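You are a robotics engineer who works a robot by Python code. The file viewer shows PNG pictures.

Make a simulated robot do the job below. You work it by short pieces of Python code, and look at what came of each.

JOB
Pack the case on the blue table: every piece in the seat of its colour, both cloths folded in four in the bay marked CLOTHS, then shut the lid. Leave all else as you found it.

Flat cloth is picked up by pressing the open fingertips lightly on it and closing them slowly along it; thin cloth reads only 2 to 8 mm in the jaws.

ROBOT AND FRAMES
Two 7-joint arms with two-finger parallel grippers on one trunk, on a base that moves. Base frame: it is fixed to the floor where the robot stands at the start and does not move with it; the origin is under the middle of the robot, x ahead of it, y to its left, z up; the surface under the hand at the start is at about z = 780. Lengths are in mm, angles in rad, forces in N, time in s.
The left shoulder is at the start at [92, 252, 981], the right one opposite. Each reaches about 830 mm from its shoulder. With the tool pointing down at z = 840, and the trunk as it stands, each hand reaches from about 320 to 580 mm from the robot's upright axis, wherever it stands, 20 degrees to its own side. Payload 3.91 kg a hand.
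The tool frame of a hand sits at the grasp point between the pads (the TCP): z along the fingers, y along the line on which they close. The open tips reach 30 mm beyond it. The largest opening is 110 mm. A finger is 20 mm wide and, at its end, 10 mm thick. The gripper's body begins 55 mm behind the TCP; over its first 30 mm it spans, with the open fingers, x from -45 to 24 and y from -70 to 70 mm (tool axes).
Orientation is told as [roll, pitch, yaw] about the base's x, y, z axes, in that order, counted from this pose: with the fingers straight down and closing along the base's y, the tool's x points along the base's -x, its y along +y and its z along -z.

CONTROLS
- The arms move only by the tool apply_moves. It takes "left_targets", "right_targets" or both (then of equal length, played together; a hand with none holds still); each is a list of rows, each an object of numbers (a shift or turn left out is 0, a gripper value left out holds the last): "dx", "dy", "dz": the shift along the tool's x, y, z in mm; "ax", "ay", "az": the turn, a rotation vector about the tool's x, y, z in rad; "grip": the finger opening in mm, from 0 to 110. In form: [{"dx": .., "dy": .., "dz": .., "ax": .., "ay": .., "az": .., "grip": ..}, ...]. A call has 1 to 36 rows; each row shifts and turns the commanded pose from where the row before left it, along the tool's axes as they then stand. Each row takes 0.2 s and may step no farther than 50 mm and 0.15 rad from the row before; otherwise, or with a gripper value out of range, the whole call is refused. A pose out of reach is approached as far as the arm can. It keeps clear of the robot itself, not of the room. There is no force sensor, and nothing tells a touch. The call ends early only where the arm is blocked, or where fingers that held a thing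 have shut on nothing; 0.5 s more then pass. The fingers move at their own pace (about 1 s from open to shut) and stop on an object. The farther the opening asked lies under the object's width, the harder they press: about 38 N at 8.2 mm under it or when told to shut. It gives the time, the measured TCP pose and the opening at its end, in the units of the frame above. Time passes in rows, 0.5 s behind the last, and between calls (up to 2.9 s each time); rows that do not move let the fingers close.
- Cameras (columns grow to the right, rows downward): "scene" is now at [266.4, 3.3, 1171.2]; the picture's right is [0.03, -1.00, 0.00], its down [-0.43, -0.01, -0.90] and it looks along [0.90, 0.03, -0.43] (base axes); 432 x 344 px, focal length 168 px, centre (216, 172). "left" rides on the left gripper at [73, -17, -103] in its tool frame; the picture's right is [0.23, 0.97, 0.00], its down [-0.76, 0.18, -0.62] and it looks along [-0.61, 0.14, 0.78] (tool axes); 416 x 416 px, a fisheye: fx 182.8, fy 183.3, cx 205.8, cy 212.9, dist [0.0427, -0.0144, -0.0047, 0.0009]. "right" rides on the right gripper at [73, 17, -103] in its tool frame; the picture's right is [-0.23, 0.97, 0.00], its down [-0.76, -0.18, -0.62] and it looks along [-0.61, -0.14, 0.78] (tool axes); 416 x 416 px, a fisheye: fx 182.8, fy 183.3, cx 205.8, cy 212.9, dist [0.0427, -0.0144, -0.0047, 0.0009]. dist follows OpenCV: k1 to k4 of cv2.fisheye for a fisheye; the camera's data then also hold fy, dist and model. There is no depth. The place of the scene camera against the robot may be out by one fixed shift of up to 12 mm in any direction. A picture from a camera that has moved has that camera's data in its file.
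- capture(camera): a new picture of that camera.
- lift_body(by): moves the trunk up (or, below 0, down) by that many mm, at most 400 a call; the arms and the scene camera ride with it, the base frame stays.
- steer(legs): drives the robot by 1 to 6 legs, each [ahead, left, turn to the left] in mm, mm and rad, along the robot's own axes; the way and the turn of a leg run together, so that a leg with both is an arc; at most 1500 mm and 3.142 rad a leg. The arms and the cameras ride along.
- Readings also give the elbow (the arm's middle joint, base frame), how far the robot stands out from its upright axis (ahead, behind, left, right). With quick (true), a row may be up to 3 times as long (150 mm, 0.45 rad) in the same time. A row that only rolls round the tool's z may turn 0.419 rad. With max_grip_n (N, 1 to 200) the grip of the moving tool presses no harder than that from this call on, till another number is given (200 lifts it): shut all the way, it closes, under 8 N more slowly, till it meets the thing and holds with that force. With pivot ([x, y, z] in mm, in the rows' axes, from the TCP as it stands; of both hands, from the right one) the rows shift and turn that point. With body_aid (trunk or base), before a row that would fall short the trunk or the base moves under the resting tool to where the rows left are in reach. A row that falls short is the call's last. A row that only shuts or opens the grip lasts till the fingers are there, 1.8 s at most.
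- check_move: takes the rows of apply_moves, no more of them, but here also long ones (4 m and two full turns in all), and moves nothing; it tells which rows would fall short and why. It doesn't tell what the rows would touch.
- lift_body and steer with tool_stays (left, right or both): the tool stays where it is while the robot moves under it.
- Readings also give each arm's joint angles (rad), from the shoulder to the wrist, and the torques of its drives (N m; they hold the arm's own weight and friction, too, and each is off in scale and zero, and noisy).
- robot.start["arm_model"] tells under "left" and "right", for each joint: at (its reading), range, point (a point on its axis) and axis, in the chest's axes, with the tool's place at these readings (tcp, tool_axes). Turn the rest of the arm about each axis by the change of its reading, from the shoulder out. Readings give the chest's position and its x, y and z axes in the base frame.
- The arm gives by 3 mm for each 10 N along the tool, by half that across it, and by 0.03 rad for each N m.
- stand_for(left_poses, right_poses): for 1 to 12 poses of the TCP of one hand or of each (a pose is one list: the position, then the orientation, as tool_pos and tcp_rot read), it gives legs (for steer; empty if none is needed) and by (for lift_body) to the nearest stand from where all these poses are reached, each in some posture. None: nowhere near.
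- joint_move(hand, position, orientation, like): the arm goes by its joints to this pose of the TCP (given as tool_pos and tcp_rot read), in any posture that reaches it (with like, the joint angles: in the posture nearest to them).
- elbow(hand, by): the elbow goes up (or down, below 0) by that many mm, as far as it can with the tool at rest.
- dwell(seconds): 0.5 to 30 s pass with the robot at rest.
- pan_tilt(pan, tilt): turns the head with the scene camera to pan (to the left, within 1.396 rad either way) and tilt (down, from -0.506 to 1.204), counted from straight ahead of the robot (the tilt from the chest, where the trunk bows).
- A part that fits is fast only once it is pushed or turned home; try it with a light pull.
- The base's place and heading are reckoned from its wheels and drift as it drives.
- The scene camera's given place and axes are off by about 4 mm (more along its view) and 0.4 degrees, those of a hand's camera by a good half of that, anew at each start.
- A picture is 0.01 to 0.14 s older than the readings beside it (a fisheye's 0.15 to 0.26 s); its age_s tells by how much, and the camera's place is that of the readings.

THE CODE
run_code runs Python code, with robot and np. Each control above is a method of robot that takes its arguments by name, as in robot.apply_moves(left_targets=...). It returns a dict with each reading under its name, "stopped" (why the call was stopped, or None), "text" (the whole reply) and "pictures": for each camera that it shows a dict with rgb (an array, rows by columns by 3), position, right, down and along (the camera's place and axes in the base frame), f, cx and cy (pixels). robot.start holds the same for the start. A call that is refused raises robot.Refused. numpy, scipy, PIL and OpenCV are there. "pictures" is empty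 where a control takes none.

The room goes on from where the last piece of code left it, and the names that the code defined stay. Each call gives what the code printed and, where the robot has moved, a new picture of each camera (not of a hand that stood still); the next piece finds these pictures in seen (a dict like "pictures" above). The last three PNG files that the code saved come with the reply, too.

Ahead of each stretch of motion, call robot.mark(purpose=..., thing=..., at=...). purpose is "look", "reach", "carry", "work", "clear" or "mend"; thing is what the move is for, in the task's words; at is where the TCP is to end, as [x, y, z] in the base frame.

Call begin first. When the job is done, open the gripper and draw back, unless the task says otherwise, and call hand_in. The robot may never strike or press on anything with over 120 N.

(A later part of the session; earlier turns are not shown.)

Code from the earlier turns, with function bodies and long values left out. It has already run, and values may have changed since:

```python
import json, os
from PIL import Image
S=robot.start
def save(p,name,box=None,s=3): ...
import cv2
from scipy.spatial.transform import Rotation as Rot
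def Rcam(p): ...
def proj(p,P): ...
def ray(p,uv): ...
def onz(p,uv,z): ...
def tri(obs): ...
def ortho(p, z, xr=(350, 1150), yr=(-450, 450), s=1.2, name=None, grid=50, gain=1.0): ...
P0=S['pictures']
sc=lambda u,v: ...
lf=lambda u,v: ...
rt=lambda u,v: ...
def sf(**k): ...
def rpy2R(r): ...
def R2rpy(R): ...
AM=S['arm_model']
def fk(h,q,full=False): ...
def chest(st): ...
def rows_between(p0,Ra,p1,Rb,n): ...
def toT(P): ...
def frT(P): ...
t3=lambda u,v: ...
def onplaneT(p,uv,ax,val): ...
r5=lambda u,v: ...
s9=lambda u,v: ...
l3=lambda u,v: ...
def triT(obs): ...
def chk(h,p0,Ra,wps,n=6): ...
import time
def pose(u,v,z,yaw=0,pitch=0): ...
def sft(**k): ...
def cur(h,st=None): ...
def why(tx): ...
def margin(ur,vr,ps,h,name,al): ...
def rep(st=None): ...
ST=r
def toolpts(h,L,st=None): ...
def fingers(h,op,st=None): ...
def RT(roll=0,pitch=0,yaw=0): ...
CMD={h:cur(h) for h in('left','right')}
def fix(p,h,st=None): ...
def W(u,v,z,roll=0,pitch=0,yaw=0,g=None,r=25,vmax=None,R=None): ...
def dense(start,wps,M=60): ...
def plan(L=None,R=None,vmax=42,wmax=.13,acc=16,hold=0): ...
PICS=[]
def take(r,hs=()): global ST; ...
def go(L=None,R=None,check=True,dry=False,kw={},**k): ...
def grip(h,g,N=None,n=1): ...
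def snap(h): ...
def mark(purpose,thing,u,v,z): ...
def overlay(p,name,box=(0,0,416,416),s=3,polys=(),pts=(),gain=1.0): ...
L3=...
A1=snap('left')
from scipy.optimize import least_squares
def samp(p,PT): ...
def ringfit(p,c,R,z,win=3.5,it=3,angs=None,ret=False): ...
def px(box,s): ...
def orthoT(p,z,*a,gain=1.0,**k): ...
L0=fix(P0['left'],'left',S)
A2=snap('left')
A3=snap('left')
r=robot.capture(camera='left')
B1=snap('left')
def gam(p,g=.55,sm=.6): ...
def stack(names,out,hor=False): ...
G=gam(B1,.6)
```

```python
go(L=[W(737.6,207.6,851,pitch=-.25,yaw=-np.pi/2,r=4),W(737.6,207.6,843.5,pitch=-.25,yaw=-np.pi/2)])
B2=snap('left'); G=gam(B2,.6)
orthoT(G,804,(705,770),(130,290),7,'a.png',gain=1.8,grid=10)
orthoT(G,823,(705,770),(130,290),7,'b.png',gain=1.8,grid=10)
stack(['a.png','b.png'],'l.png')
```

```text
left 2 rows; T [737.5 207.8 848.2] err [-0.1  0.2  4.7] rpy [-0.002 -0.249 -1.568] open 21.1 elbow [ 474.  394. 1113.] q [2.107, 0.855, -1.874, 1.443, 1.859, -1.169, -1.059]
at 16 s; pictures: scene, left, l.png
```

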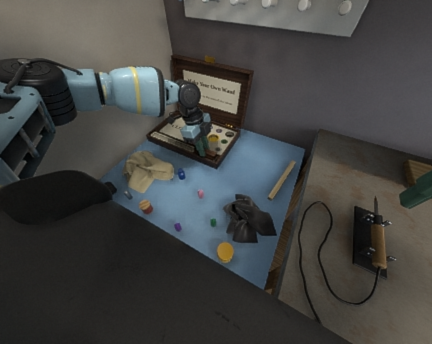

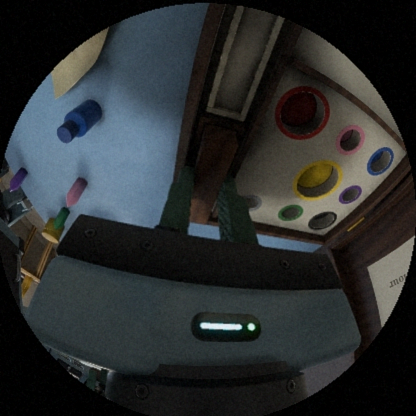

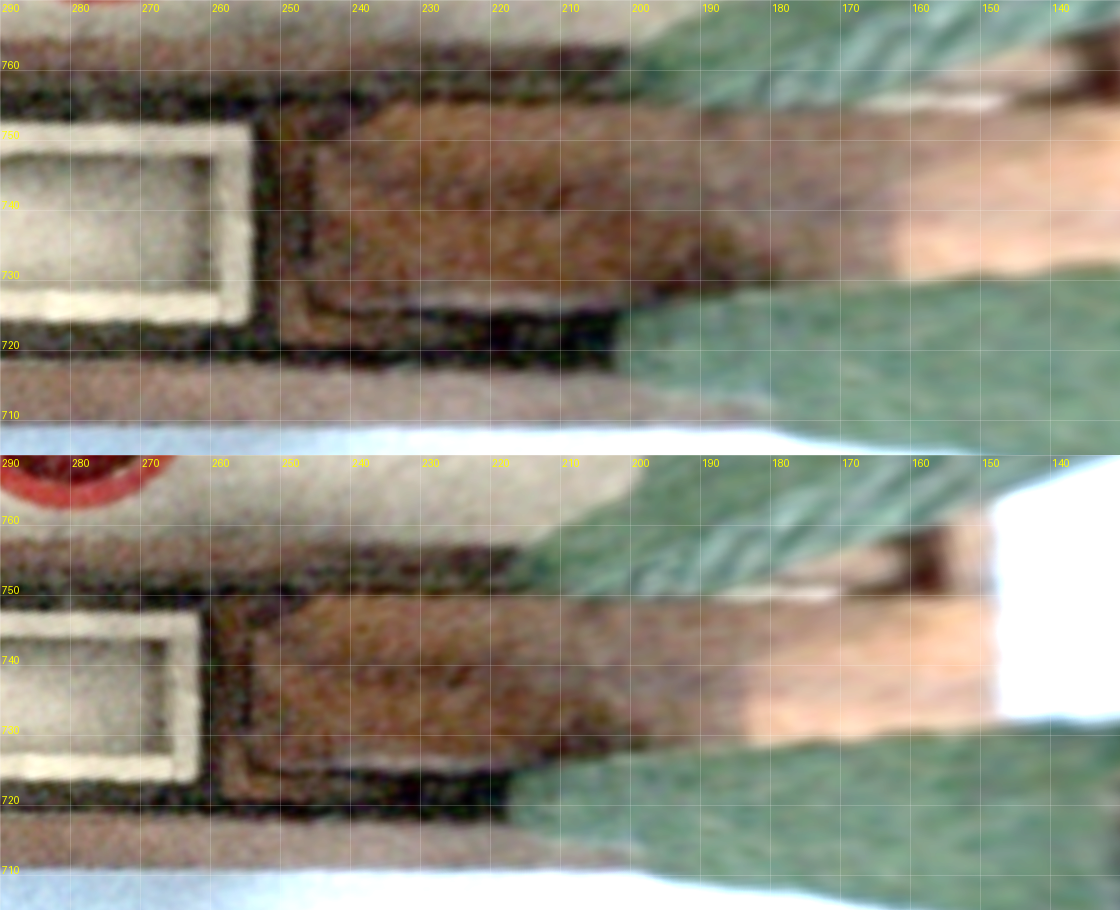

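```python
MOUNT={}
for h in('left','right'):
    ps=[];Rs=[]
    t,R=cur(h,S); p=P0[h]; ps.append((p['position']-t)@R); Rs.append(Rcam(p)@R)
    if h=='left':
        for _,q in PICS[:1]: pass
    MOUNT[h]=(np.mean(ps,0),Rot.from_matrix(np.mean(Rs,0)).as_matrix()); print(h,MOUNT[h][0])
r=robot.capture(camera='left'); p=r['pictures']['left']
R=Rot.from_matrix(Rcam(p).T@MOUNT['left'][1]).as_matrix(); print(toT(p['position']-R@MOUNT['left'][0]),R2rpy(R))
print(ST['text'])
```

```text
left [  74.131  -16.09  -103.408]
right [  73.652   16.948 -102.533]
[734.956 207.408 848.207] [-0.003 -0.248 -1.846]
time: 15.8
left_tool_pos: [766.2, -1.8, 848.2]
left_tcp_rot: [-0.002, -0.249, -1.845]
left_opening: 21.1
left_joint angles: [2.107, 0.855, -1.874, 1.443, 1.859, -1.169, -1.059]
left_joint torques: [11.4, -0.39, 5.46, 1.11, -0.34, 0.34, 0.12]
left_elbow: [563.8, 249.0, 1113.1]
right_tool_pos: [460.2, -414.9, 1108.9]
right_tcp_rot: [0.002, -0.002, -0.293]
right_opening: 110.1
right_joint angles: [2.529, 0.785, -1.499, 2.056, -1.096, 1.756, -1.805]
right_joint torques: [19.83, -2.1, 5.11, -1.51, -0.04, 0.18, -0.07]
right_elbow: [286.9, -660.1, 1228.1]
left joints allow a turn about the tool's z of: [1.92, -4.189]
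trunk travel left (down, up): [-378.0, 136.0]
robot x, y, heading: [132.0, -128.9, -0.285]
stands out: [620.0, 300.0, 560.0, 530.0]
chest position: [180.1, -143.4, 1123.1]
chest axes: [[0.8418, -0.2461, -0.4804], [0.2807, 0.9598, 0.0002], [0.461, -0.135, 0.8771]]
head pan, tilt: [0.497, 0.902]
at 16 s; pictures: none, as the robot has not moved
```

```python
IDX=dict(blue=(1,1),purple=(1,0),black=(1,-1),pink=(0,1),yellow=(0,0),green=(0,-1),red=(-1,1),grey=(-1,-1))
RAD=dict(blue=18,purple=15.1,black=20.2,pink=15.3,yellow=27,green=15.2,red=21.7,grey=13.2)
def gridfit(p,names,z=802,c0=(841.5,223.5),pitch=52.6,show=True):
    C=[];I=[]
    for n in names:
        i=np.array(IDX[n]); c,R,e,k=ringfit(p,np.array(c0)+i*pitch,RAD[n],z,win=4.5,it=4)
        if show: print('  ',n,c.round(1),round(R,1),round(e,2),k)
        if e<.5 and abs(R-RAD[n])<1.3: C.append(c); I.append(i)
    C=np.array(C); I=np.array(I,float)
    def m(x): 
        c,s=np.cos(x[3]),np.sin(x[3]); return x[:2]+x[2]*I@np.array([[c,s],[-s,c]])
    f=least_squares(lambda x:(m(x)-C).ravel(),[*c0,pitch,0]); cam=toT(p['position'])
    print('centre',f.x[:2].round(1),'pitch',f.x[2].round(2),'ang',f.x[3].round(4),'rms',np.sqrt(np.mean(f.fun**2)).round(2),'n',len(C),'cam',cam.round(1))
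    return f.x,cam
for nm,p,ns in(('A1',A1,list(IDX)),('A2',A2,['yellow','green','purple','blue','grey','pink']),('B1',B1,['red','yellow','pink','blue','purple','green','black']),('B2',B2,['red','yellow','pink','blue','purple','green','black'])):
    print(nm); gridfit(p,ns,show=nm[0]=='B')
overlay(gam(B2,.6),'l.png',(150,80,290,240),7,gain=1.7)
```

```text
A1
centre [841.6 222.7] pitch 52.74 ang 0.0013 rms 0.34 n 6 cam [753.   75.1 951.7]
A2
centre [840.8 223.6] pitch 53.56 ang -0.0072 rms 0.28 n 4 cam [749.2  75.5 905. ]
B1
   red [790.1 276.2] 21.3 0.01 60
   yellow [841.8 224.5] 26.6 0.42 60
   pink [840.3 277.9] 12.9 0.38 60
   blue [894.7 275.4] 18.0 0.19 60
   purple [894.1 224.1] 15.0 0.19 60
   green [841.  173.2] 14.9 0.2 60
   black [893.4 172.6] 19.9 0.21 60
centre [841.9 224.5] pitch 51.76 ang -0.0084 rms 0.38 n 6 cam [715.9 305.  941.2]
B2
   red [792.5 275.3] 22.2 0.18 60
   yellow [845.1 224.2] 25.2 0.63 60
   pink [843.9 276. ] 13.4 0.47 60
   blue [898.1 274.8] 15.7 0.42 59
   purple [894.9 223.1] 15.2 0.88 53
   green [845.6 168.3] 15.5 0.19 60
   black [896.3 169.7] 16.6 0.77 60
centre [845.7 221.7] pitch 53.42 ang -0.003 rms 0.0 n 2 cam [720.6 303.4 930.2]
at 16 s; pictures: l.png
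```

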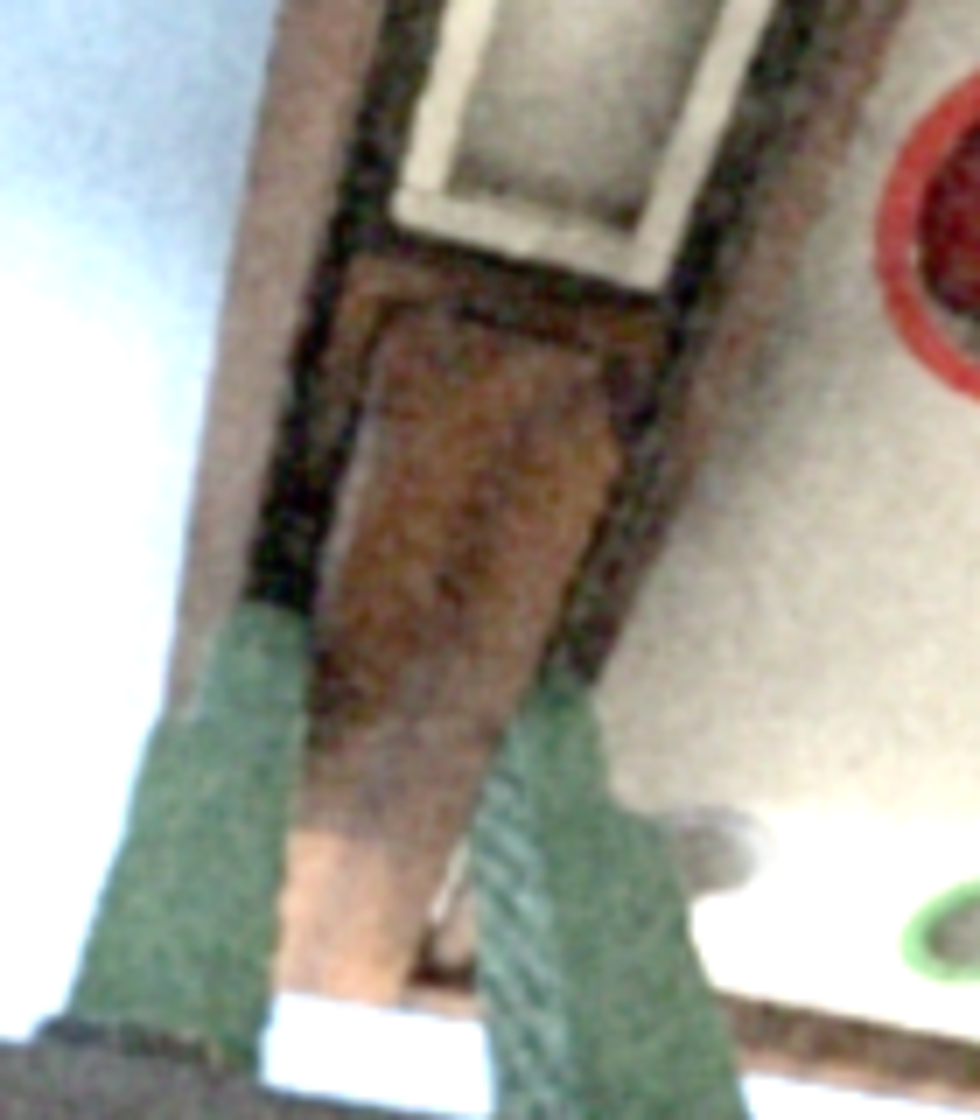

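```python
def snap(h,wait=.6):
    time.sleep(wait); r=robot.capture(camera=h); p=r['pictures'][h]
    if h=='scene': return p
    p=fix(p,h,ST); PICS.append((h,p)); return p
B3=snap('left',0)
print(np.abs(B3['rgb'].astype(int)-B2['rgb']).mean())
for nm,p,ns in(('B3',B3,['red','yellow','blue','purple','green','black']),('A3',A3,['yellow','green','purple','blue','grey','black']),('L3',L3,['yellow','green','red','blue','pink'])):
    print(nm); gridfit(p,ns,z=806,c0=(840.5,224) if nm=='B3' else (838.5,221),pitch=52)
G=gam(B3,.6)
orthoT(G,807,(705,770),(130,290),7,'a.png',gain=1.8,grid=10)
orthoT(G,830,(705,770),(130,290),7,'b.png',gain=1.8,grid=10)
stack(['a.png','b.png'],'l.png')
overlay(gam(A3,.6),'a.png',(170,110,260,235),7,gain=1.5); overlay(G,'b.png',(170,110,260,235),7,gain=1.7); stack(['a.png','b.png'],'l2.png',True)
```

```text
2.806076260478304
B3
   red [790.3 276.1] 21.5 0.02 60
   yellow [841.8 226.8] 24.4 0.6 60
   blue [896.1 275.4] 18.3 0.2 60
   purple [895.4 223.4] 15.1 0.2 60
   green [841.7 172.5] 15.1 0.19 60
   black [894.8 171.6] 20.0 0.22 60
centre [842.8 224. ] pitch 52.26 ang -0.0085 rms 0.51 n 5 cam [720.6 303.4 930.2]
A3
   yellow [838.7 219.9] 26.9 0.39 60
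   green [838.1 168.3] 15.0 0.01 60
   purple [891.2 220.5] 15.1 0.2 60
   blue [891.4 272.4] 18.1 0.21 60
   grey [786.  168.3] 13.1 0.16 60
   black [891.2 168.6] 20.0 0.2 60
centre [838.7 220.5] pitch 52.32 ang -0.0034 rms 0.32 n 6 cam [749.1  76.2 905.2]
L3
   yellow [837.9 219.4] 22.6 0.34 60
   green [837.8 168.2] 14.6 0.19 60
   red [786.3 271.4] 21.2 0.21 60
   blue [890.5 272.2] 16.6 0.32 60
   pink [838.3 271.3] 10.7 0.5 60
centre [837.8 219.8] pitch 51.58 ang -0.0012 rms 0.0 n 2 cam [ 706.8    0.7 1130.1]
at 16 s; pictures: l.png, l2.png
```

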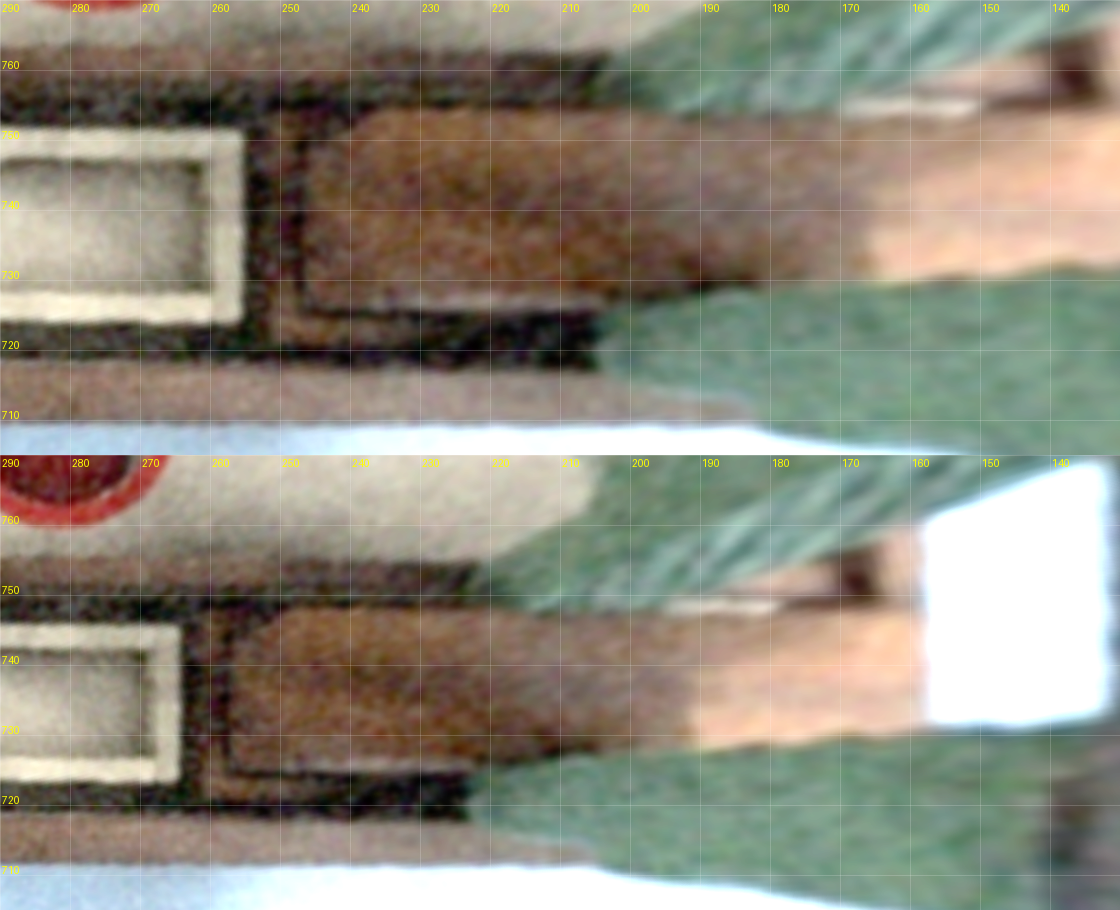

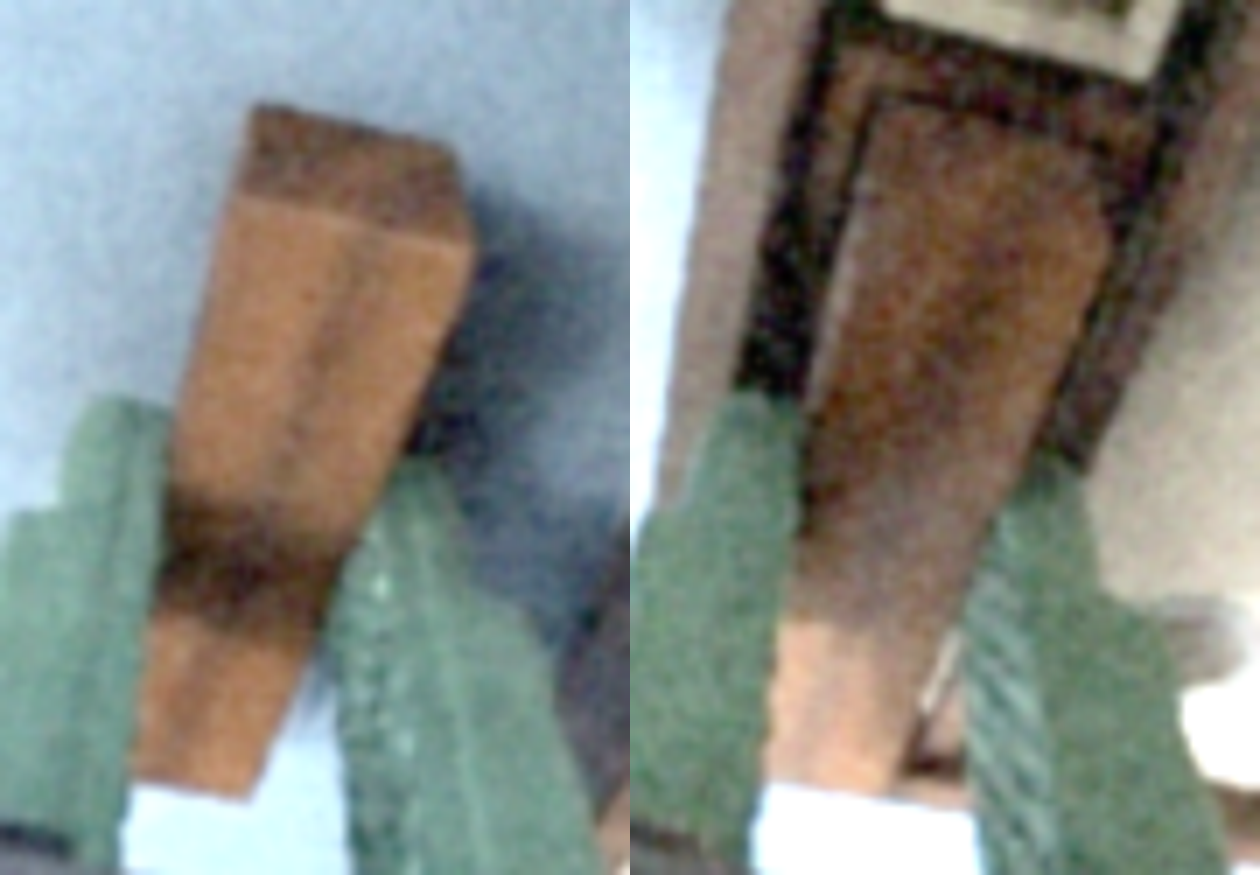

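```python
go(L=[W(738,205.6,848.7,pitch=-.25,yaw=-np.pi/2)])
mark('clear','brown handle',738,206,900)
grip('left',31)
go(L=[W(738,205.6,900,pitch=-.25,yaw=-np.pi/2,g=36)])
B4=snap('left'); G=gam(B4,.6)
orthoT(G,807,(705,770),(130,290),7,'a.png',gain=1.6,grid=10)
orthoT(G,827,(705,770),(130,290),7,'b.png',gain=1.6,grid=10)
stack(['a.png','b.png'],'l.png')
gridfit(B4,['red','blue','purple','green','black'],z=806,c0=(842,224),pitch=52,show=False)
orthoT(gam(A3,.7),785,(760,900),(-170,-60),4,'a.png',gain=1.2,grid=10); orthoT(gam(L3,.7),785,(760,900),(-170,-60),4,'b.png',gain=1.2,grid=10); stack(['a.png','b.png'],'l2.png',True)
```

```text
left 1 rows; T [737.9 205.3 848.6] err [-0.1 -0.3 -0.1] rpy [ 0.    -0.249 -1.57 ] open 21.1 elbow [ 476.  393. 1113.] q [2.108, 0.853, -1.873, 1.452, 1.852, -1.168, -1.051]
open [31.0] None
left 3 rows; T [737.6 205.8 899.9] err [-0.4  0.2 -0.1] rpy [ 0.002 -0.249 -1.57 ] open 36.2 elbow [ 469.  399. 1131.] q [2.18, 0.876, -1.822, 1.482, 1.871, -1.271, -1.023]
centre [843.2 223.6] pitch 52.39 ang -0.0059 rms 0.37 n 5 cam [720.6 301.4 981.8]
at 18 s; pictures: scene, left, l.png, l2.png
```

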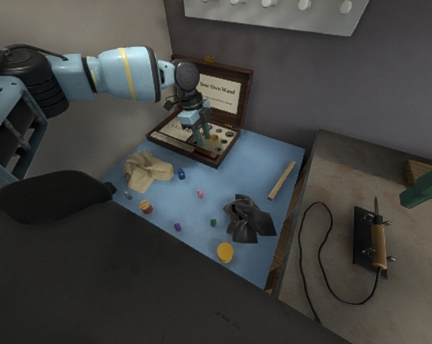

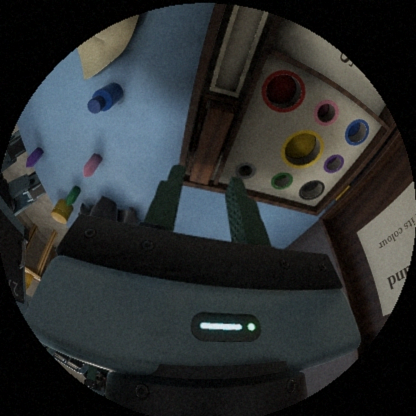

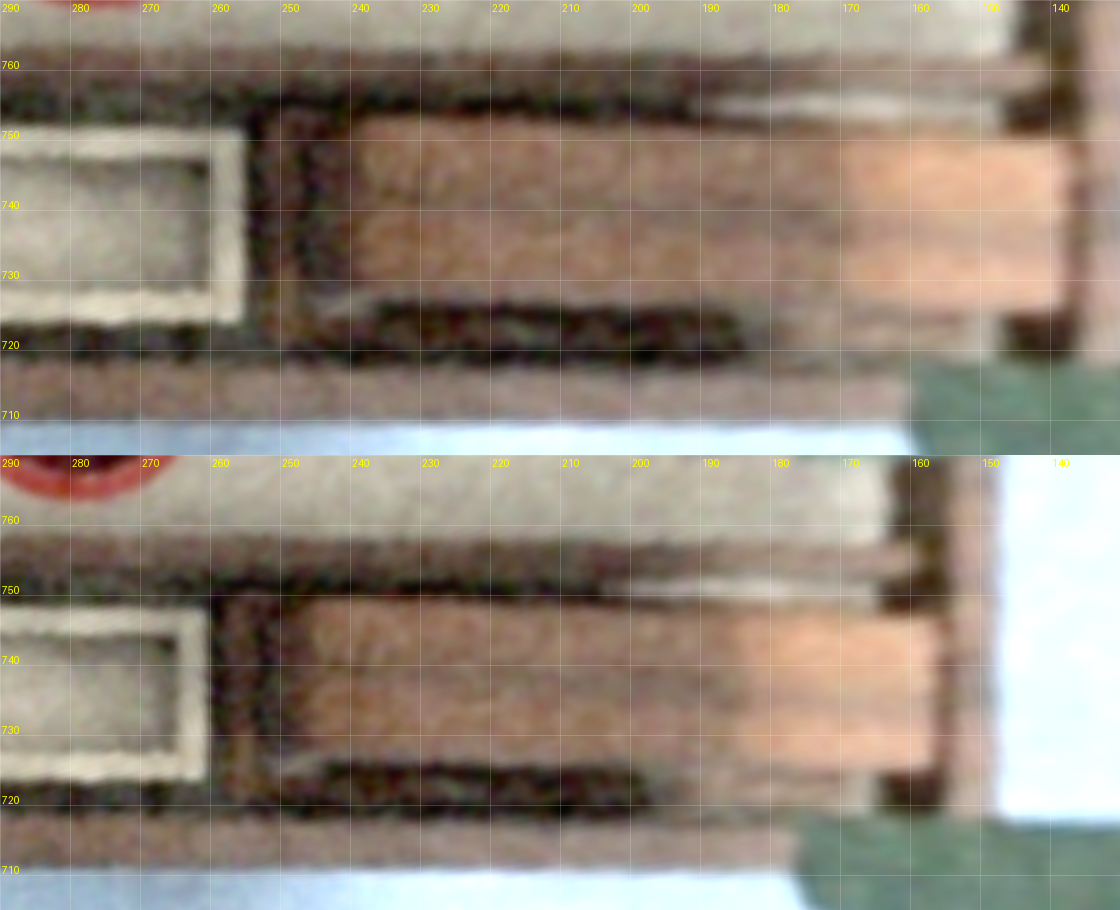

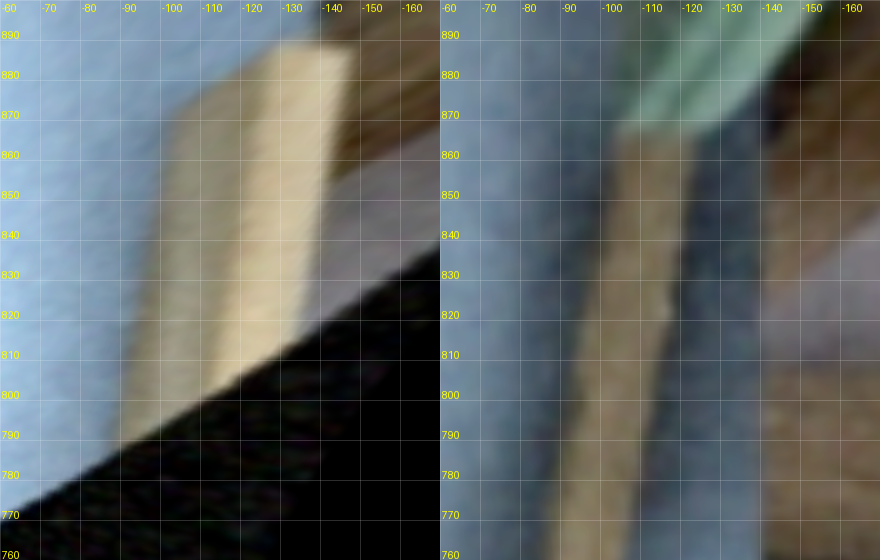

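```python
def simik(h,q,trace,st=None,Wt=None,sub=4,null=None):
    c,Cx=chest(st or ST); q=np.array(q,float); out=[]; Wi=np.diag(1/np.array(Wt if Wt is not None else np.ones(7),float))
    lo,hi=np.array(AM[h]['range']).T
    for p1,R1 in trace:
        pc=Cx.T@(p1-c); Rc=Cx.T@R1; P0_,R0_=fk(h,q)
        rv=Rot.from_matrix(Rc@R0_.T).as_rotvec()
        for k in range(1,sub+2):
            f=min(k/sub,1); P,Rt,pts,ax=fk(h,q,True)
            e=np.r_[(P0_+(pc-P0_)*f-P)/1000,Rot.from_matrix(Rot.from_rotvec(rv*f).as_matrix()@R0_@Rt.T).as_rotvec()]
            J=np.vstack([np.cross(ax,(P-pts)/1000).T,ax.T]); Jp=Wi@J.T@np.linalg.inv(J@Wi@J.T+1e-6*np.eye(6))
            dq=Jp@e
            if null is not None: dq+=(np.eye(7)-Jp@J)@null(q)
            q=np.clip(q+dq,lo,hi)
        P,Rt,pts,ax=fk(h,q,True); out.append((q.copy(),toT(Cx@pts[3]+c)))
    return out
keep=CMD['left']
CMD['left']=(frT([780.1,16.9,1027.6]),RT()); _,_,tr=plan(L=[W(849,86,870,pitch=-.25,yaw=-.06)])
o=simik('left',[2.414, 0.262, -1.869, 1.114, 1.955, -1.532, 0.799],tr['left']); print(o[-1],'true 553 254 1132 [2.161, 0.367, -1.967, 1.093, 1.658, -1.096, 0.684]')
CMD['left']=(frT([846,85,823]),RT(0,-.25,-.082)); _,_,tr=plan(L=[W(846,85,880,pitch=-.25,yaw=-.082),W(733,209,885,pitch=-.25,yaw=-np.pi/2),W(733,209,860,pitch=-.25,yaw=-np.pi/2)])
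o=simik('left',[2.094, 0.347, -2.004, 1.068, 1.641, -1.014, 0.679],tr['left']); print(o[-1],'true 469 399 1115 [2.11, 0.881, -1.843, 1.48, 1.84, -1.197, -1.04]')
CMD['left']=keep
overlay(gam(B4,.7),'l.png',(330,150,416,330),6,gain=1.3)
overlay(gam(B4,.7),'l2.png',(0,0,200,260),4,gain=1.3)
```

```text
(array([ 2.177,  0.365, -1.989,  1.1  ,  1.675, -1.082,  0.686]), array([ 553.806,  253.758, 1134.258])) true 553 254 1132 [2.161, 0.367, -1.967, 1.093, 1.658, -1.096, 0.684]
(array([ 2.126,  0.878, -1.862,  1.48 ,  1.851, -1.191, -1.042]), array([ 469.413,  399.154, 1117.065])) true 469 399 1115 [2.11, 0.881, -1.843, 1.48, 1.84, -1.197, -1.04]
at 18 s; pictures: l.png, l2.png
```

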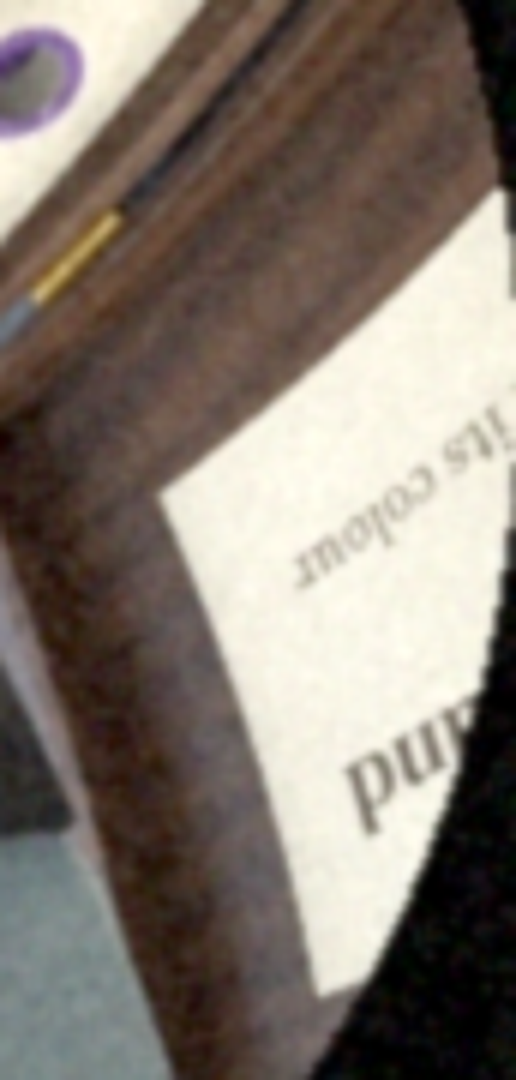

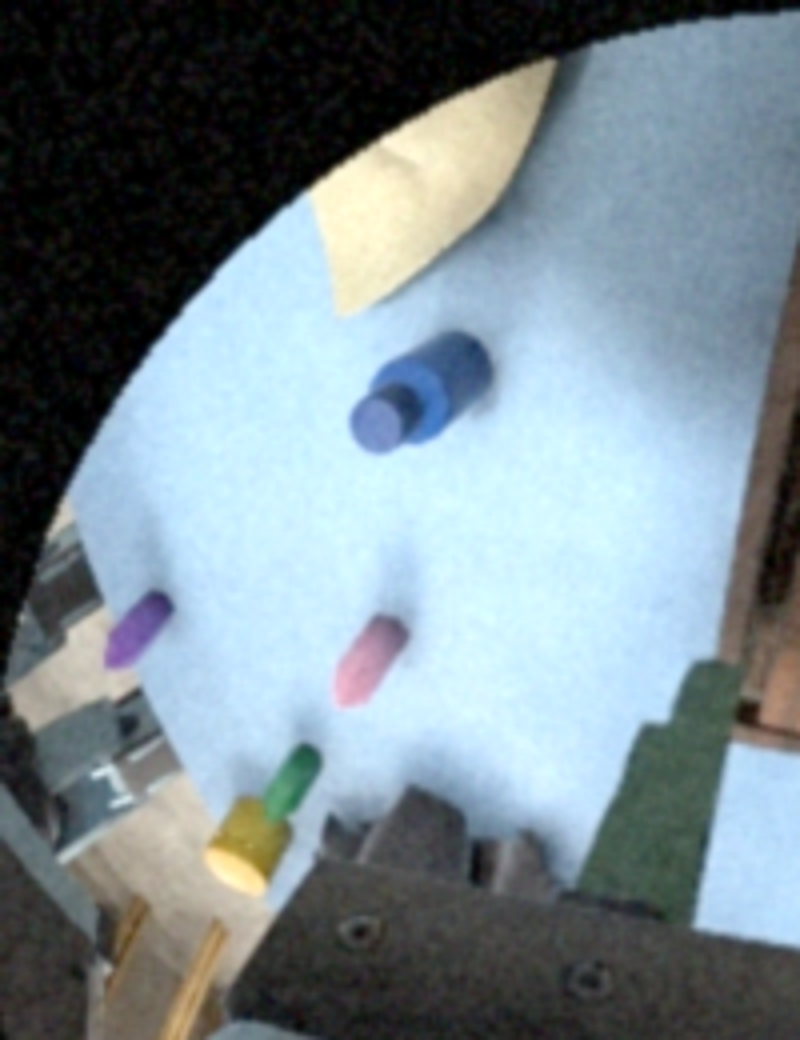

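```python
ZT=785.
def height(p,base,top):
    b=toT(onz(p,base,ZT)); o=toT(p['position']); d=toT(ray(p,top)); t=np.dot(b[:2]-o[:2],d[:2])/np.dot(d[:2],d[:2]); X=o+t*d
    return b.round(1),round(X[2]-ZT,1),round(float(np.linalg.norm(X[:2]-b[:2])),1)
f4=px((0,0),4)
for n,b,t in [('blue cap',(460,365),(377,422)),('blue sh',(460,365),(410,400)),('pink',(388,633),(343,705)),('purple',(157,607),(108,667)),('green',(305,760),(270,818)),('yellow',(262,820),(236,868))]:
    print(n,height(B4,f4(*b),f4(*t)))
f=px((70,110),4)
for n,b,t in [('black',(194,603),(181,567)),('grey',(299,622),(290,572)),('red',(410,673),(403,628)),('purple',(608,746),(609,694)),('green',(773,684),(780,633)),('pink',(657,557),(658,513)),('blue',(538,488),(535,443)),('yellow',(908,845),(923,802))]:
    print('P0',n,height(P0['scene'],f(*b),f(*t)))
orthoT(gam(L0,.8),ZT+35,(420,660),(0,450),2.8,'l.png',gain=1.2,grid=20)
overlay(gam(P0['scene'],.8,0),'s.png',(100,205,320,340),6)
```

```text
blue cap (array([621.8, 234.1, 785. ]), np.float64(44.7), 0.5)
blue sh (array([621.8, 234.1, 785. ]), np.float64(28.9), 0.0)
pink (array([583.2, 131.2, 785. ]), np.float64(38.4), 1.5)
purple (array([459.4, 132.2, 785. ]), np.float64(37.2), 1.1)
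green (array([516.7,  47.3, 785. ]), np.float64(35.6), 0.3)
yellow (array([463.9, -12.4, 785. ]), np.float64(32.6), 0.2)
P0 black (array([457.3, 402.3, 785. ]), np.float64(32.6), 0.1)
P0 grey (array([466.7, 329.7, 785. ]), np.float64(42.8), 2.3)
P0 red (array([459.6, 247.4, 785. ]), np.float64(38.8), 0.4)
P0 purple (array([457.3, 127.9, 785. ]), np.float64(43.8), 0.1)
P0 green (array([516.7,  47.4, 785. ]), np.float64(43.1), 1.3)
P0 pink (array([581.2, 128.4, 785. ]), np.float64(40.6), 1.2)
P0 blue (array([615.4, 229.1, 785. ]), np.float64(44.4), 0.9)
P0 yellow (array([459.2, -17.5, 785. ]), np.float64(35.5), 0.6)
at 18 s; pictures: l.png, s.png
```

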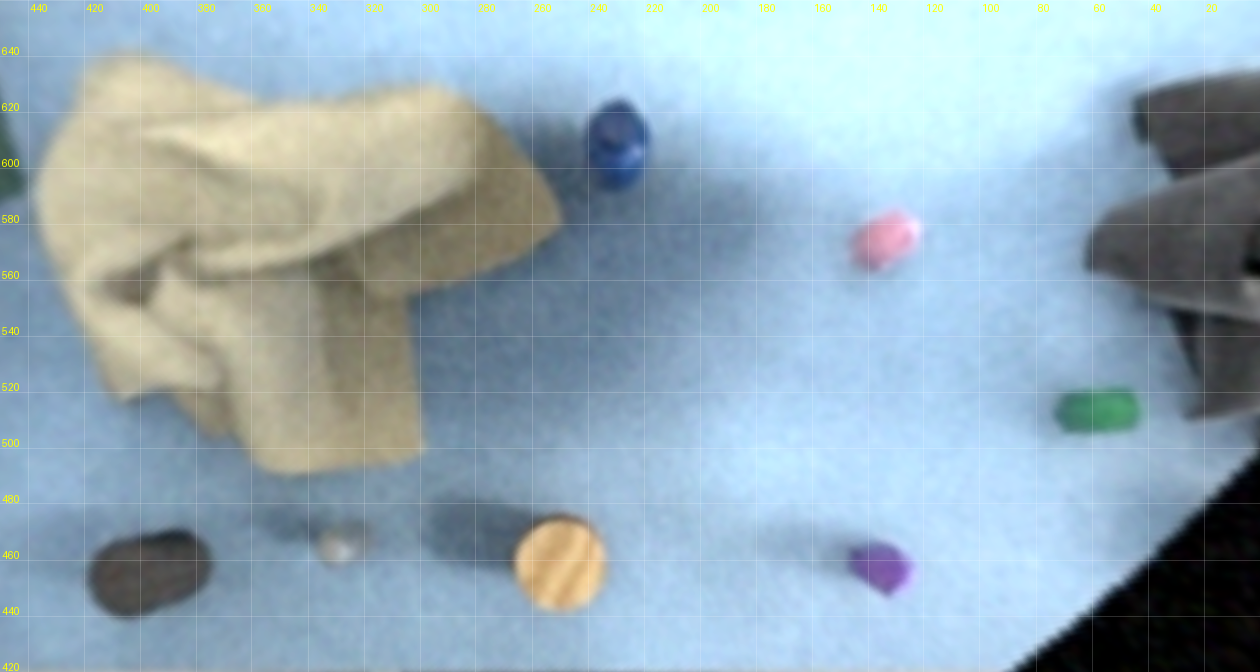

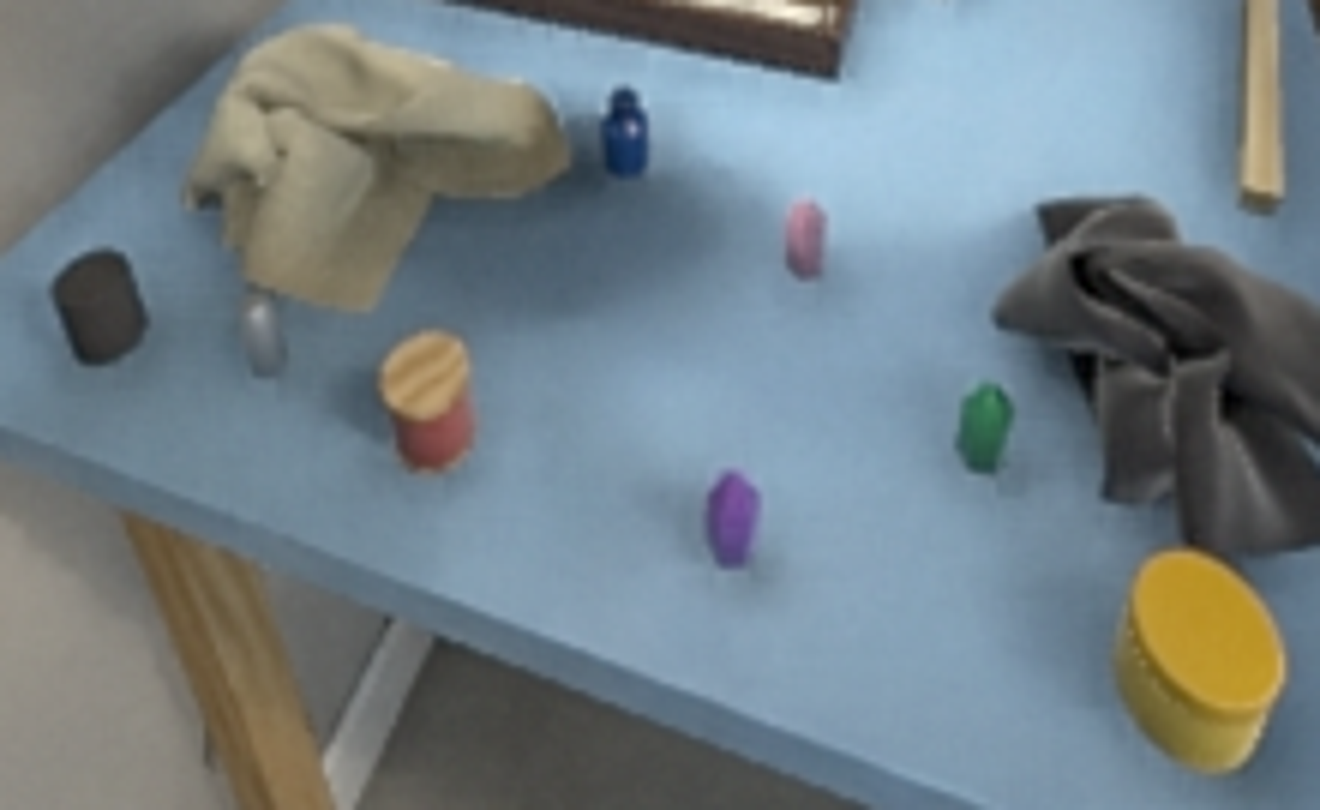

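```python
def swivel(h,q,dz,st=None):
    c,Cx=chest(st or ST); q=np.array(q,float); P,Rt,pts,ax=fk(h,q,True); z0=(Cx@pts[3])[2]; P0_,R0_=P,Rt
    lo,hi=np.array(AM[h]['range']).T
    for it in range(300):
        P,Rt,pts,ax=fk(h,q,True); ez=(Cx@pts[3])[2]-z0
        if abs(ez-dz)<2: break
        J=np.vstack([np.cross(ax,(P-pts)/1000).T,ax.T]); n=np.linalg.svd(J)[2][-1]
        g=(Cx@fk(h,q+n*.01,True)[2][3])[2]-z0-ez; n*=np.sign(g)*np.sign(dz-ez)
        q1=q+n*.015+np.linalg.pinv(J)@np.r_[(P0_-P)/1000,Rot.from_matrix(R0_@Rt.T).as_rotvec()]
        if (q1<lo+.03).any() or (q1>hi-.03).any() or abs(g)<.02: break
        q=q1
    return q
def simseq(h,q,start,legs,show=True):
    keep=CMD[h]; CMD[h]=start; lo,hi=np.array(AM[h]['range']).T
    for nm,wps in legs:
        _,ends,tr=plan(**{h[0].upper():wps}); o=simik(h,q,tr[h],sub=2); q=o[-1][0]; CMD[h]=ends[h]
        E=np.array([x[1] for x in o]); Q=np.array([x[0] for x in o]); m=np.minimum(Q-lo,hi-Q).min(0)
        if show: print(f'{nm:10s} maxv {E[:,1].max():.0f} minz {E[:,2].min():.0f} end',E[-1].round(),'margin',m.min().round(2),'j',m.argmin()+1,'q',q.round(2))
    CMD[h]=keep; return q
PK=dict(blue=((619,231),-.3,-.8),pink=((582,129),-.2,-.8),green=((517,47),-.2,-1.0),yellow=((463,-15),-.2,-1.1),purple=((458,130),-.3,-1.9),red=((460,248),0,-.5),grey=((466,329),0,0),black=((457,403),-.3,.3))
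def seatuv(n): return np.array([838.7,220.5])+52*np.array(IDX[n])
def legs_for(n):
    (u,v),pi,ya=PK[n]; su,sv=seatuv(n); b=-22*np.sin(-pi)
    return [(n+' pick',[W(u+b*np.cos(ya),v+b*np.sin(ya),890,pitch=pi,yaw=ya),W(u+b*np.cos(ya),v+b*np.sin(ya),830,pitch=pi,yaw=ya)]),
            (n+' put',[W(u+b*np.cos(ya),v+b*np.sin(ya),900,pitch=pi,yaw=ya),W(su+b,sv,900,pitch=pi),W(su+b,sv,842,pitch=pi)]),(n+' up',[W(su+b,sv,900,pitch=pi)])]
seq=sum([legs_for(n)[:2] for n in('blue','pink','green','yellow','purple','red','grey','black')],[])
for dz in(0,110):
    q=swivel('left',ST['left_joint angles'],dz); print('lift',dz,q.round(2)); simseq('left',q,CMD['left'],seq)
```

```text
lift 0 [ 2.18  0.88 -1.82  1.48  1.87 -1.27 -1.02]
blue pick  maxv 475 minz 1110 end [ 359.  473. 1110.] margin 0.4 j 4 q [ 2.15  1.28 -1.99  2.09  1.4  -0.96  0.05]
blue put   maxv 476 minz 1092 end [ 530.  314. 1092.] margin 0.39 j 4 q [ 2.03  0.56 -1.85  0.81  1.68 -1.04  0.27]
pink pick  maxv 433 minz 1098 end [ 438.  427. 1120.] margin 0.25 j 4 q [ 2.17  1.   -2.03  2.24  1.27 -1.07  0.51]
pink put   maxv 433 minz 1109 end [ 509.  351. 1109.] margin 0.24 j 4 q [ 2.09  0.69 -1.92  1.08  1.67 -1.1   0.4 ]
green pick maxv 412 minz 1113 end [ 493.  373. 1120.] margin 0.09 j 4 q [ 2.15  0.77 -2.04  2.39  1.16 -1.1   0.72]
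green put  maxv 390 minz 1112 end [ 534.  308. 1112.] margin 0.07 j 4 q [ 2.1   0.54 -1.92  1.15  1.62 -1.11  0.63]
yellow pick maxv 367 minz 1116 end [ 539.  297. 1120.] margin 0.02 j 4 q [ 2.14  0.5  -2.04  2.46  1.09 -1.14  0.96]
yellow put maxv 388 minz 1114 end [ 522.  331. 1114.] margin 0.01 j 4 q [ 2.12  0.62 -1.95  1.13  1.66 -1.09  0.52]
purple pick maxv 469 minz 1108 end [ 377.  464. 1108.] margin 0.0 j 4 q [ 2.14  1.21 -2.08  2.48  1.42 -1.04 -0.66]
purple put maxv 470 minz 1102 end [ 539.  296. 1102.] margin 0.0 j 4 q [ 2.07  0.5  -1.93  0.88  1.69 -1.01  0.4 ]
red pick   maxv 494 minz 1108 end [ 293.  492. 1109.] margin 0.0 j 4 q [ 2.34  1.48 -2.25  2.5   1.25 -1.31  0.57]
red put    maxv 494 minz 1110 end [ 505.  357. 1125.] margin 0.0 j 4 q [ 2.17  0.71 -2.03  1.15  1.81 -1.24  0.39]
grey pick  maxv 497 minz 1083 end [ 215.  496. 1085.] margin 0.12 j 4 q [ 2.43  1.73 -2.25  2.36  1.3  -1.38  0.68]
grey put   maxv 497 minz 1083 end [ 531.  313. 1128.] margin 0.12 j 4 q [ 2.17  0.55 -2.02  1.22  1.8  -1.23  0.61]
black pick maxv 497 minz 1034 end [  98.  459. 1034.] margin 0.09 j 4 q [ 2.48  2.13 -2.21  2.38  1.03 -1.29  0.66]
black put  maxv 497 minz 1035 end [ 549.  270. 1109.] margin 0.09 j 4 q [ 2.1   0.42 -2.    0.9   1.7  -1.    0.51]
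lift 110 [ 2.59  0.67 -2.53  1.48  2.37 -0.94 -1.24]
blue pick  maxv 459 minz 1172 end [ 383.  456. 1172.] margin 0.0 j 3 q [ 2.61  1.13 -2.57  2.09  1.49 -0.73  0.08]
blue put   maxv 463 minz 1126 end [ 538.  298. 1126.] margin 0.0 j 3 q [ 2.18  0.49 -2.29  0.81  2.07 -0.88  0.21]
pink pick  maxv 388 minz 1138 end [ 468.  376. 1218.] margin 0.0 j 3 q [ 2.6   0.75 -2.57  2.24  1.35 -0.69  0.64]
pink put   maxv 390 minz 1158 end [ 522.  325. 1158.] margin 0.0 j 3 q [ 2.31  0.57 -2.41  1.08  2.07 -0.89  0.32]
green pick maxv 360 minz 1167 end [ 512.  302. 1232.] margin 0.01 j 3 q [ 2.56  0.49 -2.49  2.39  1.15 -0.68  0.95]
green put  maxv 327 minz 1171 end [ 543.  272. 1171.] margin 0.06 j 3 q [ 2.33  0.4  -2.43  1.15  2.05 -0.86  0.55]
yellow pick maxv 296 minz 1180 end [ 537.  211. 1242.] margin 0.02 j 3 q [ 2.54  0.21 -2.4   2.46  1.03 -0.69  1.28]
yellow put maxv 324 minz 1173 end [ 534.  295. 1173.] margin 0.0 j 3 q [ 2.35  0.47 -2.49  1.13  2.12 -0.84  0.42]
purple pick maxv 447 minz 1177 end [ 408.  440. 1177.] margin 0.0 j 3 q [ 2.56  1.04 -2.57  2.48  1.46 -0.78 -0.62]
purple put maxv 453 minz 1140 end [ 547.  274. 1140.] margin 0.0 j 4 q [ 2.23  0.41 -2.38  0.88  2.11 -0.84  0.33]
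red pick   maxv 493 minz 1124 end [ 300.  490. 1125.] margin 0.0 j 3 q [ 2.64  1.44 -2.57  2.5   1.25 -1.25  0.59]
red put    maxv 494 minz 1120 end [ 510.  346. 1149.] margin 0.0 j 4 q [ 2.27  0.66 -2.25  1.15  1.97 -1.14  0.36]
grey pick  maxv 495 minz 1047 end [ 204.  490. 1050.] margin 0.0 j 3 q [ 2.82  1.82 -2.57  2.36  1.26 -1.5   0.64]
grey put   maxv 496 minz 1048 end [ 536.  297. 1157.] margin 0.04 j 3 q [ 2.28  0.49 -2.25  1.22  1.98 -1.11  0.57]
black pick maxv 496 minz 968 end [ 95. 431. 968.] margin 0.0 j 3 q [ 2.77  2.28 -2.34  2.38  0.98 -1.5   0.53]
black put  maxv 494 minz 970 end [ 552.  261. 1127.] margin 0.0 j 1 q [ 2.17  0.38 -2.19  0.9   1.88 -0.92  0.49]
at 18 s; pictures: none, as the robot has not moved
```

```python
q=simseq('left',ST['left_joint angles'],CMD['left'],sum([legs_for(n)[:2] for n in('green','yellow')],[]))
ST2=dict(ST); ST2['chest position']=(np.array(ST['chest position'])+frT([14,-100,0])).tolist()
keepST=ST; ST=ST2
PK.update(purple=((458,130),-.3,-1.3),pink=((582,129),-.2,-.3),blue=((619,231),-.3,0),red=((460,248),-.15,0),grey=((466,329),-.1,.3),black=((457,403),-.3,.6))
wand=[('wand pick',[W(775,-96,880,roll=-.3,yaw=-.16),W(775,-96,822,roll=-.3,yaw=-.16)]),('wand put',[W(775,-90,900,yaw=-.16),W(737,358,900,yaw=np.pi/2),W(737,358,848,yaw=np.pi/2)])]
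q=simseq('left',q,(frT([848,120,900]),RT(0,-.2,0)),wand+sum([legs_for(n)[:2] for n in('blue','pink','purple','red','grey','black')],[]))
ST=keepST
```

```text
green pick maxv 419 minz 1113 end [ 491.  376. 1113.] margin 0.09 j 4 q [ 2.12  0.78 -2.    2.39  1.16 -1.12  0.71]
green put  maxv 392 minz 1108 end [ 534.  309. 1108.] margin 0.07 j 4 q [ 2.09  0.54 -1.89  1.15  1.59 -1.13  0.63]
yellow pick maxv 369 minz 1112 end [ 537.  301. 1112.] margin 0.02 j 4 q [ 2.11  0.51 -2.01  2.46  1.09 -1.16  0.95]
yellow put maxv 390 minz 1110 end [ 521.  333. 1110.] margin 0.01 j 4 q [ 2.1   0.62 -1.91  1.13  1.63 -1.11  0.52]
wand pick  maxv 237 minz 1083 end [ 565.  162. 1083.] margin 0.68 j 3 q [ 2.    0.39 -1.8   1.23  1.85 -1.13  0.6 ]
wand put   maxv 338 minz 1093 end [ 441.  335. 1123.] margin 0.51 j 3 q [ 2.2   1.04 -2.06  1.1   1.81 -1.27  1.59]
blue pick  maxv 393 minz 1111 end [ 312.  391. 1111.] margin 0.37 j 4 q [ 2.32  1.46 -2.17  2.12  1.19 -1.03  0.77]
blue put   maxv 393 minz 1092 end [ 529.  241. 1092.] margin 0.36 j 4 q [ 2.04  0.65 -1.92  0.67  1.86 -1.02 -0.01]
pink pick  maxv 377 minz 1101 end [ 370.  374. 1125.] margin 0.2 j 4 q [ 2.31  1.28 -2.2   2.29  1.21 -1.09  0.8 ]
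pink put   maxv 378 minz 1114 end [ 500.  281. 1114.] margin 0.18 j 4 q [ 2.13  0.8  -2.02  0.97  1.81 -1.06  0.14]
purple pick maxv 397 minz 1087 end [ 224.  396. 1089.] margin 0.0 j 4 q [ 2.29  1.73 -2.22  2.51  1.34 -1.08 -0.5 ]
purple put maxv 397 minz 1086 end [ 531.  239. 1104.] margin 0.0 j 4 q [ 2.08  0.65 -1.98  0.84  1.8  -0.98  0.18]
red pick   maxv 397 minz 1055 end [ 151.  378. 1057.] margin 0.04 j 4 q [ 2.43  1.98 -2.23  2.44  1.15 -1.35  0.54]
red put    maxv 397 minz 1055 end [ 466.  315. 1129.] margin 0.03 j 4 q [ 2.22  0.94 -2.09  1.24  1.75 -1.07  0.26]
grey pick  maxv 397 minz 1050 end [ 143.  375. 1050.] margin 0.27 j 4 q [ 2.47  2.02 -2.16  2.22  1.24 -1.41  0.57]
grey put   maxv 397 minz 1050 end [ 498.  283. 1134.] margin 0.26 j 4 q [ 2.22  0.8  -2.07  1.36  1.71 -1.12  0.53]
black pick maxv 397 minz 1030 end [  98.  350. 1030.] margin 0.32 j 4 q [ 2.49  2.19 -2.11  2.15  1.08 -1.3   0.66]
black put  maxv 396 minz 1031 end [ 538.  228. 1110.] margin 0.32 j 4 q [ 2.11  0.6  -2.    0.94  1.74 -0.97  0.34]
at 18 s; pictures: none, as the robot has not moved
```

```python
_go=go
def go(L=None,R=None,ev=403,**k):
    pk={a:b for a,b in k.items() if a in('vmax','wmax','acc')}
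    _,_,tr=plan(L,R,**pk)
    for h in tr:
        o=simik(h,ST[h+'_joint angles'],tr[h],sub=2); E=np.array([x[1] for x in o]); Q=np.array([x[0] for x in o]); lo,hi=np.array(AM[h]['range']).T; m=np.minimum(Q-lo,hi-Q).min(0)
        bad=(h=='left' and E[:,1].max()>ev) or (h=='right' and E[:,2].min()<975)
        if bad or k.get('dry'): print(h,'elbow maxv',E[:,1].max().round(),'minz',E[:,2].min().round(),'end',E[-1].round(),'margin',m.min().round(2),'j',m.argmin()+1,Q[-1].round(2))
        if bad and not k.get('dry'): raise RuntimeError('elbow guard')
    return _go(L,R,**k)
def cyl(u,v,z0,prof,n=24):
    th=np.linspace(0,2*np.pi,n+1); return [frT(np.stack([u+r*np.cos(th),v+r*np.sin(th),np.full(n+1,z0+z)],1)) for z,r in prof]
def zoomat(p,PT,name,w=50,s=9,polys=(),pts=(),g=.7,gain=1.25):
    u,v=proj(p,frT(PT)).round().astype(int); box=(int(u-w),int(v-w),int(u+w),int(v+w)); overlay(gam(p,g,.5),name,box,s,polys,pts,gain); return px(box[:2],s)
def behind(u,v,yaw,b): return u-b*np.cos(yaw),v-b*np.sin(yaw)
u,v=behind(517,47,-1.0,4.7)
mark('reach','green crystal',u,v,834)
go(L=[W(660,90,900,pitch=-.2,yaw=-1.0,g=40,r=60),W(u,v,872,pitch=-.2,yaw=-1.0)])
C1=snap('left')
f1=zoomat(C1,[517,47,805],'l.png',polys=cyl(517,47,ZT,[(0,7),(30,8.5),(38,.3)]))
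```

```text
left 10 rows; T [514.6  51.1 872.2] err [0.1 0.1 0.2] rpy [ 0.002 -0.197 -0.999] open 40.0 elbow [ 487.  378. 1149.] q [2.281, 0.785, -1.993, 2.44, 1.318, -1.129, 0.696]
at 21 s; pictures: scene, left, l.png
```

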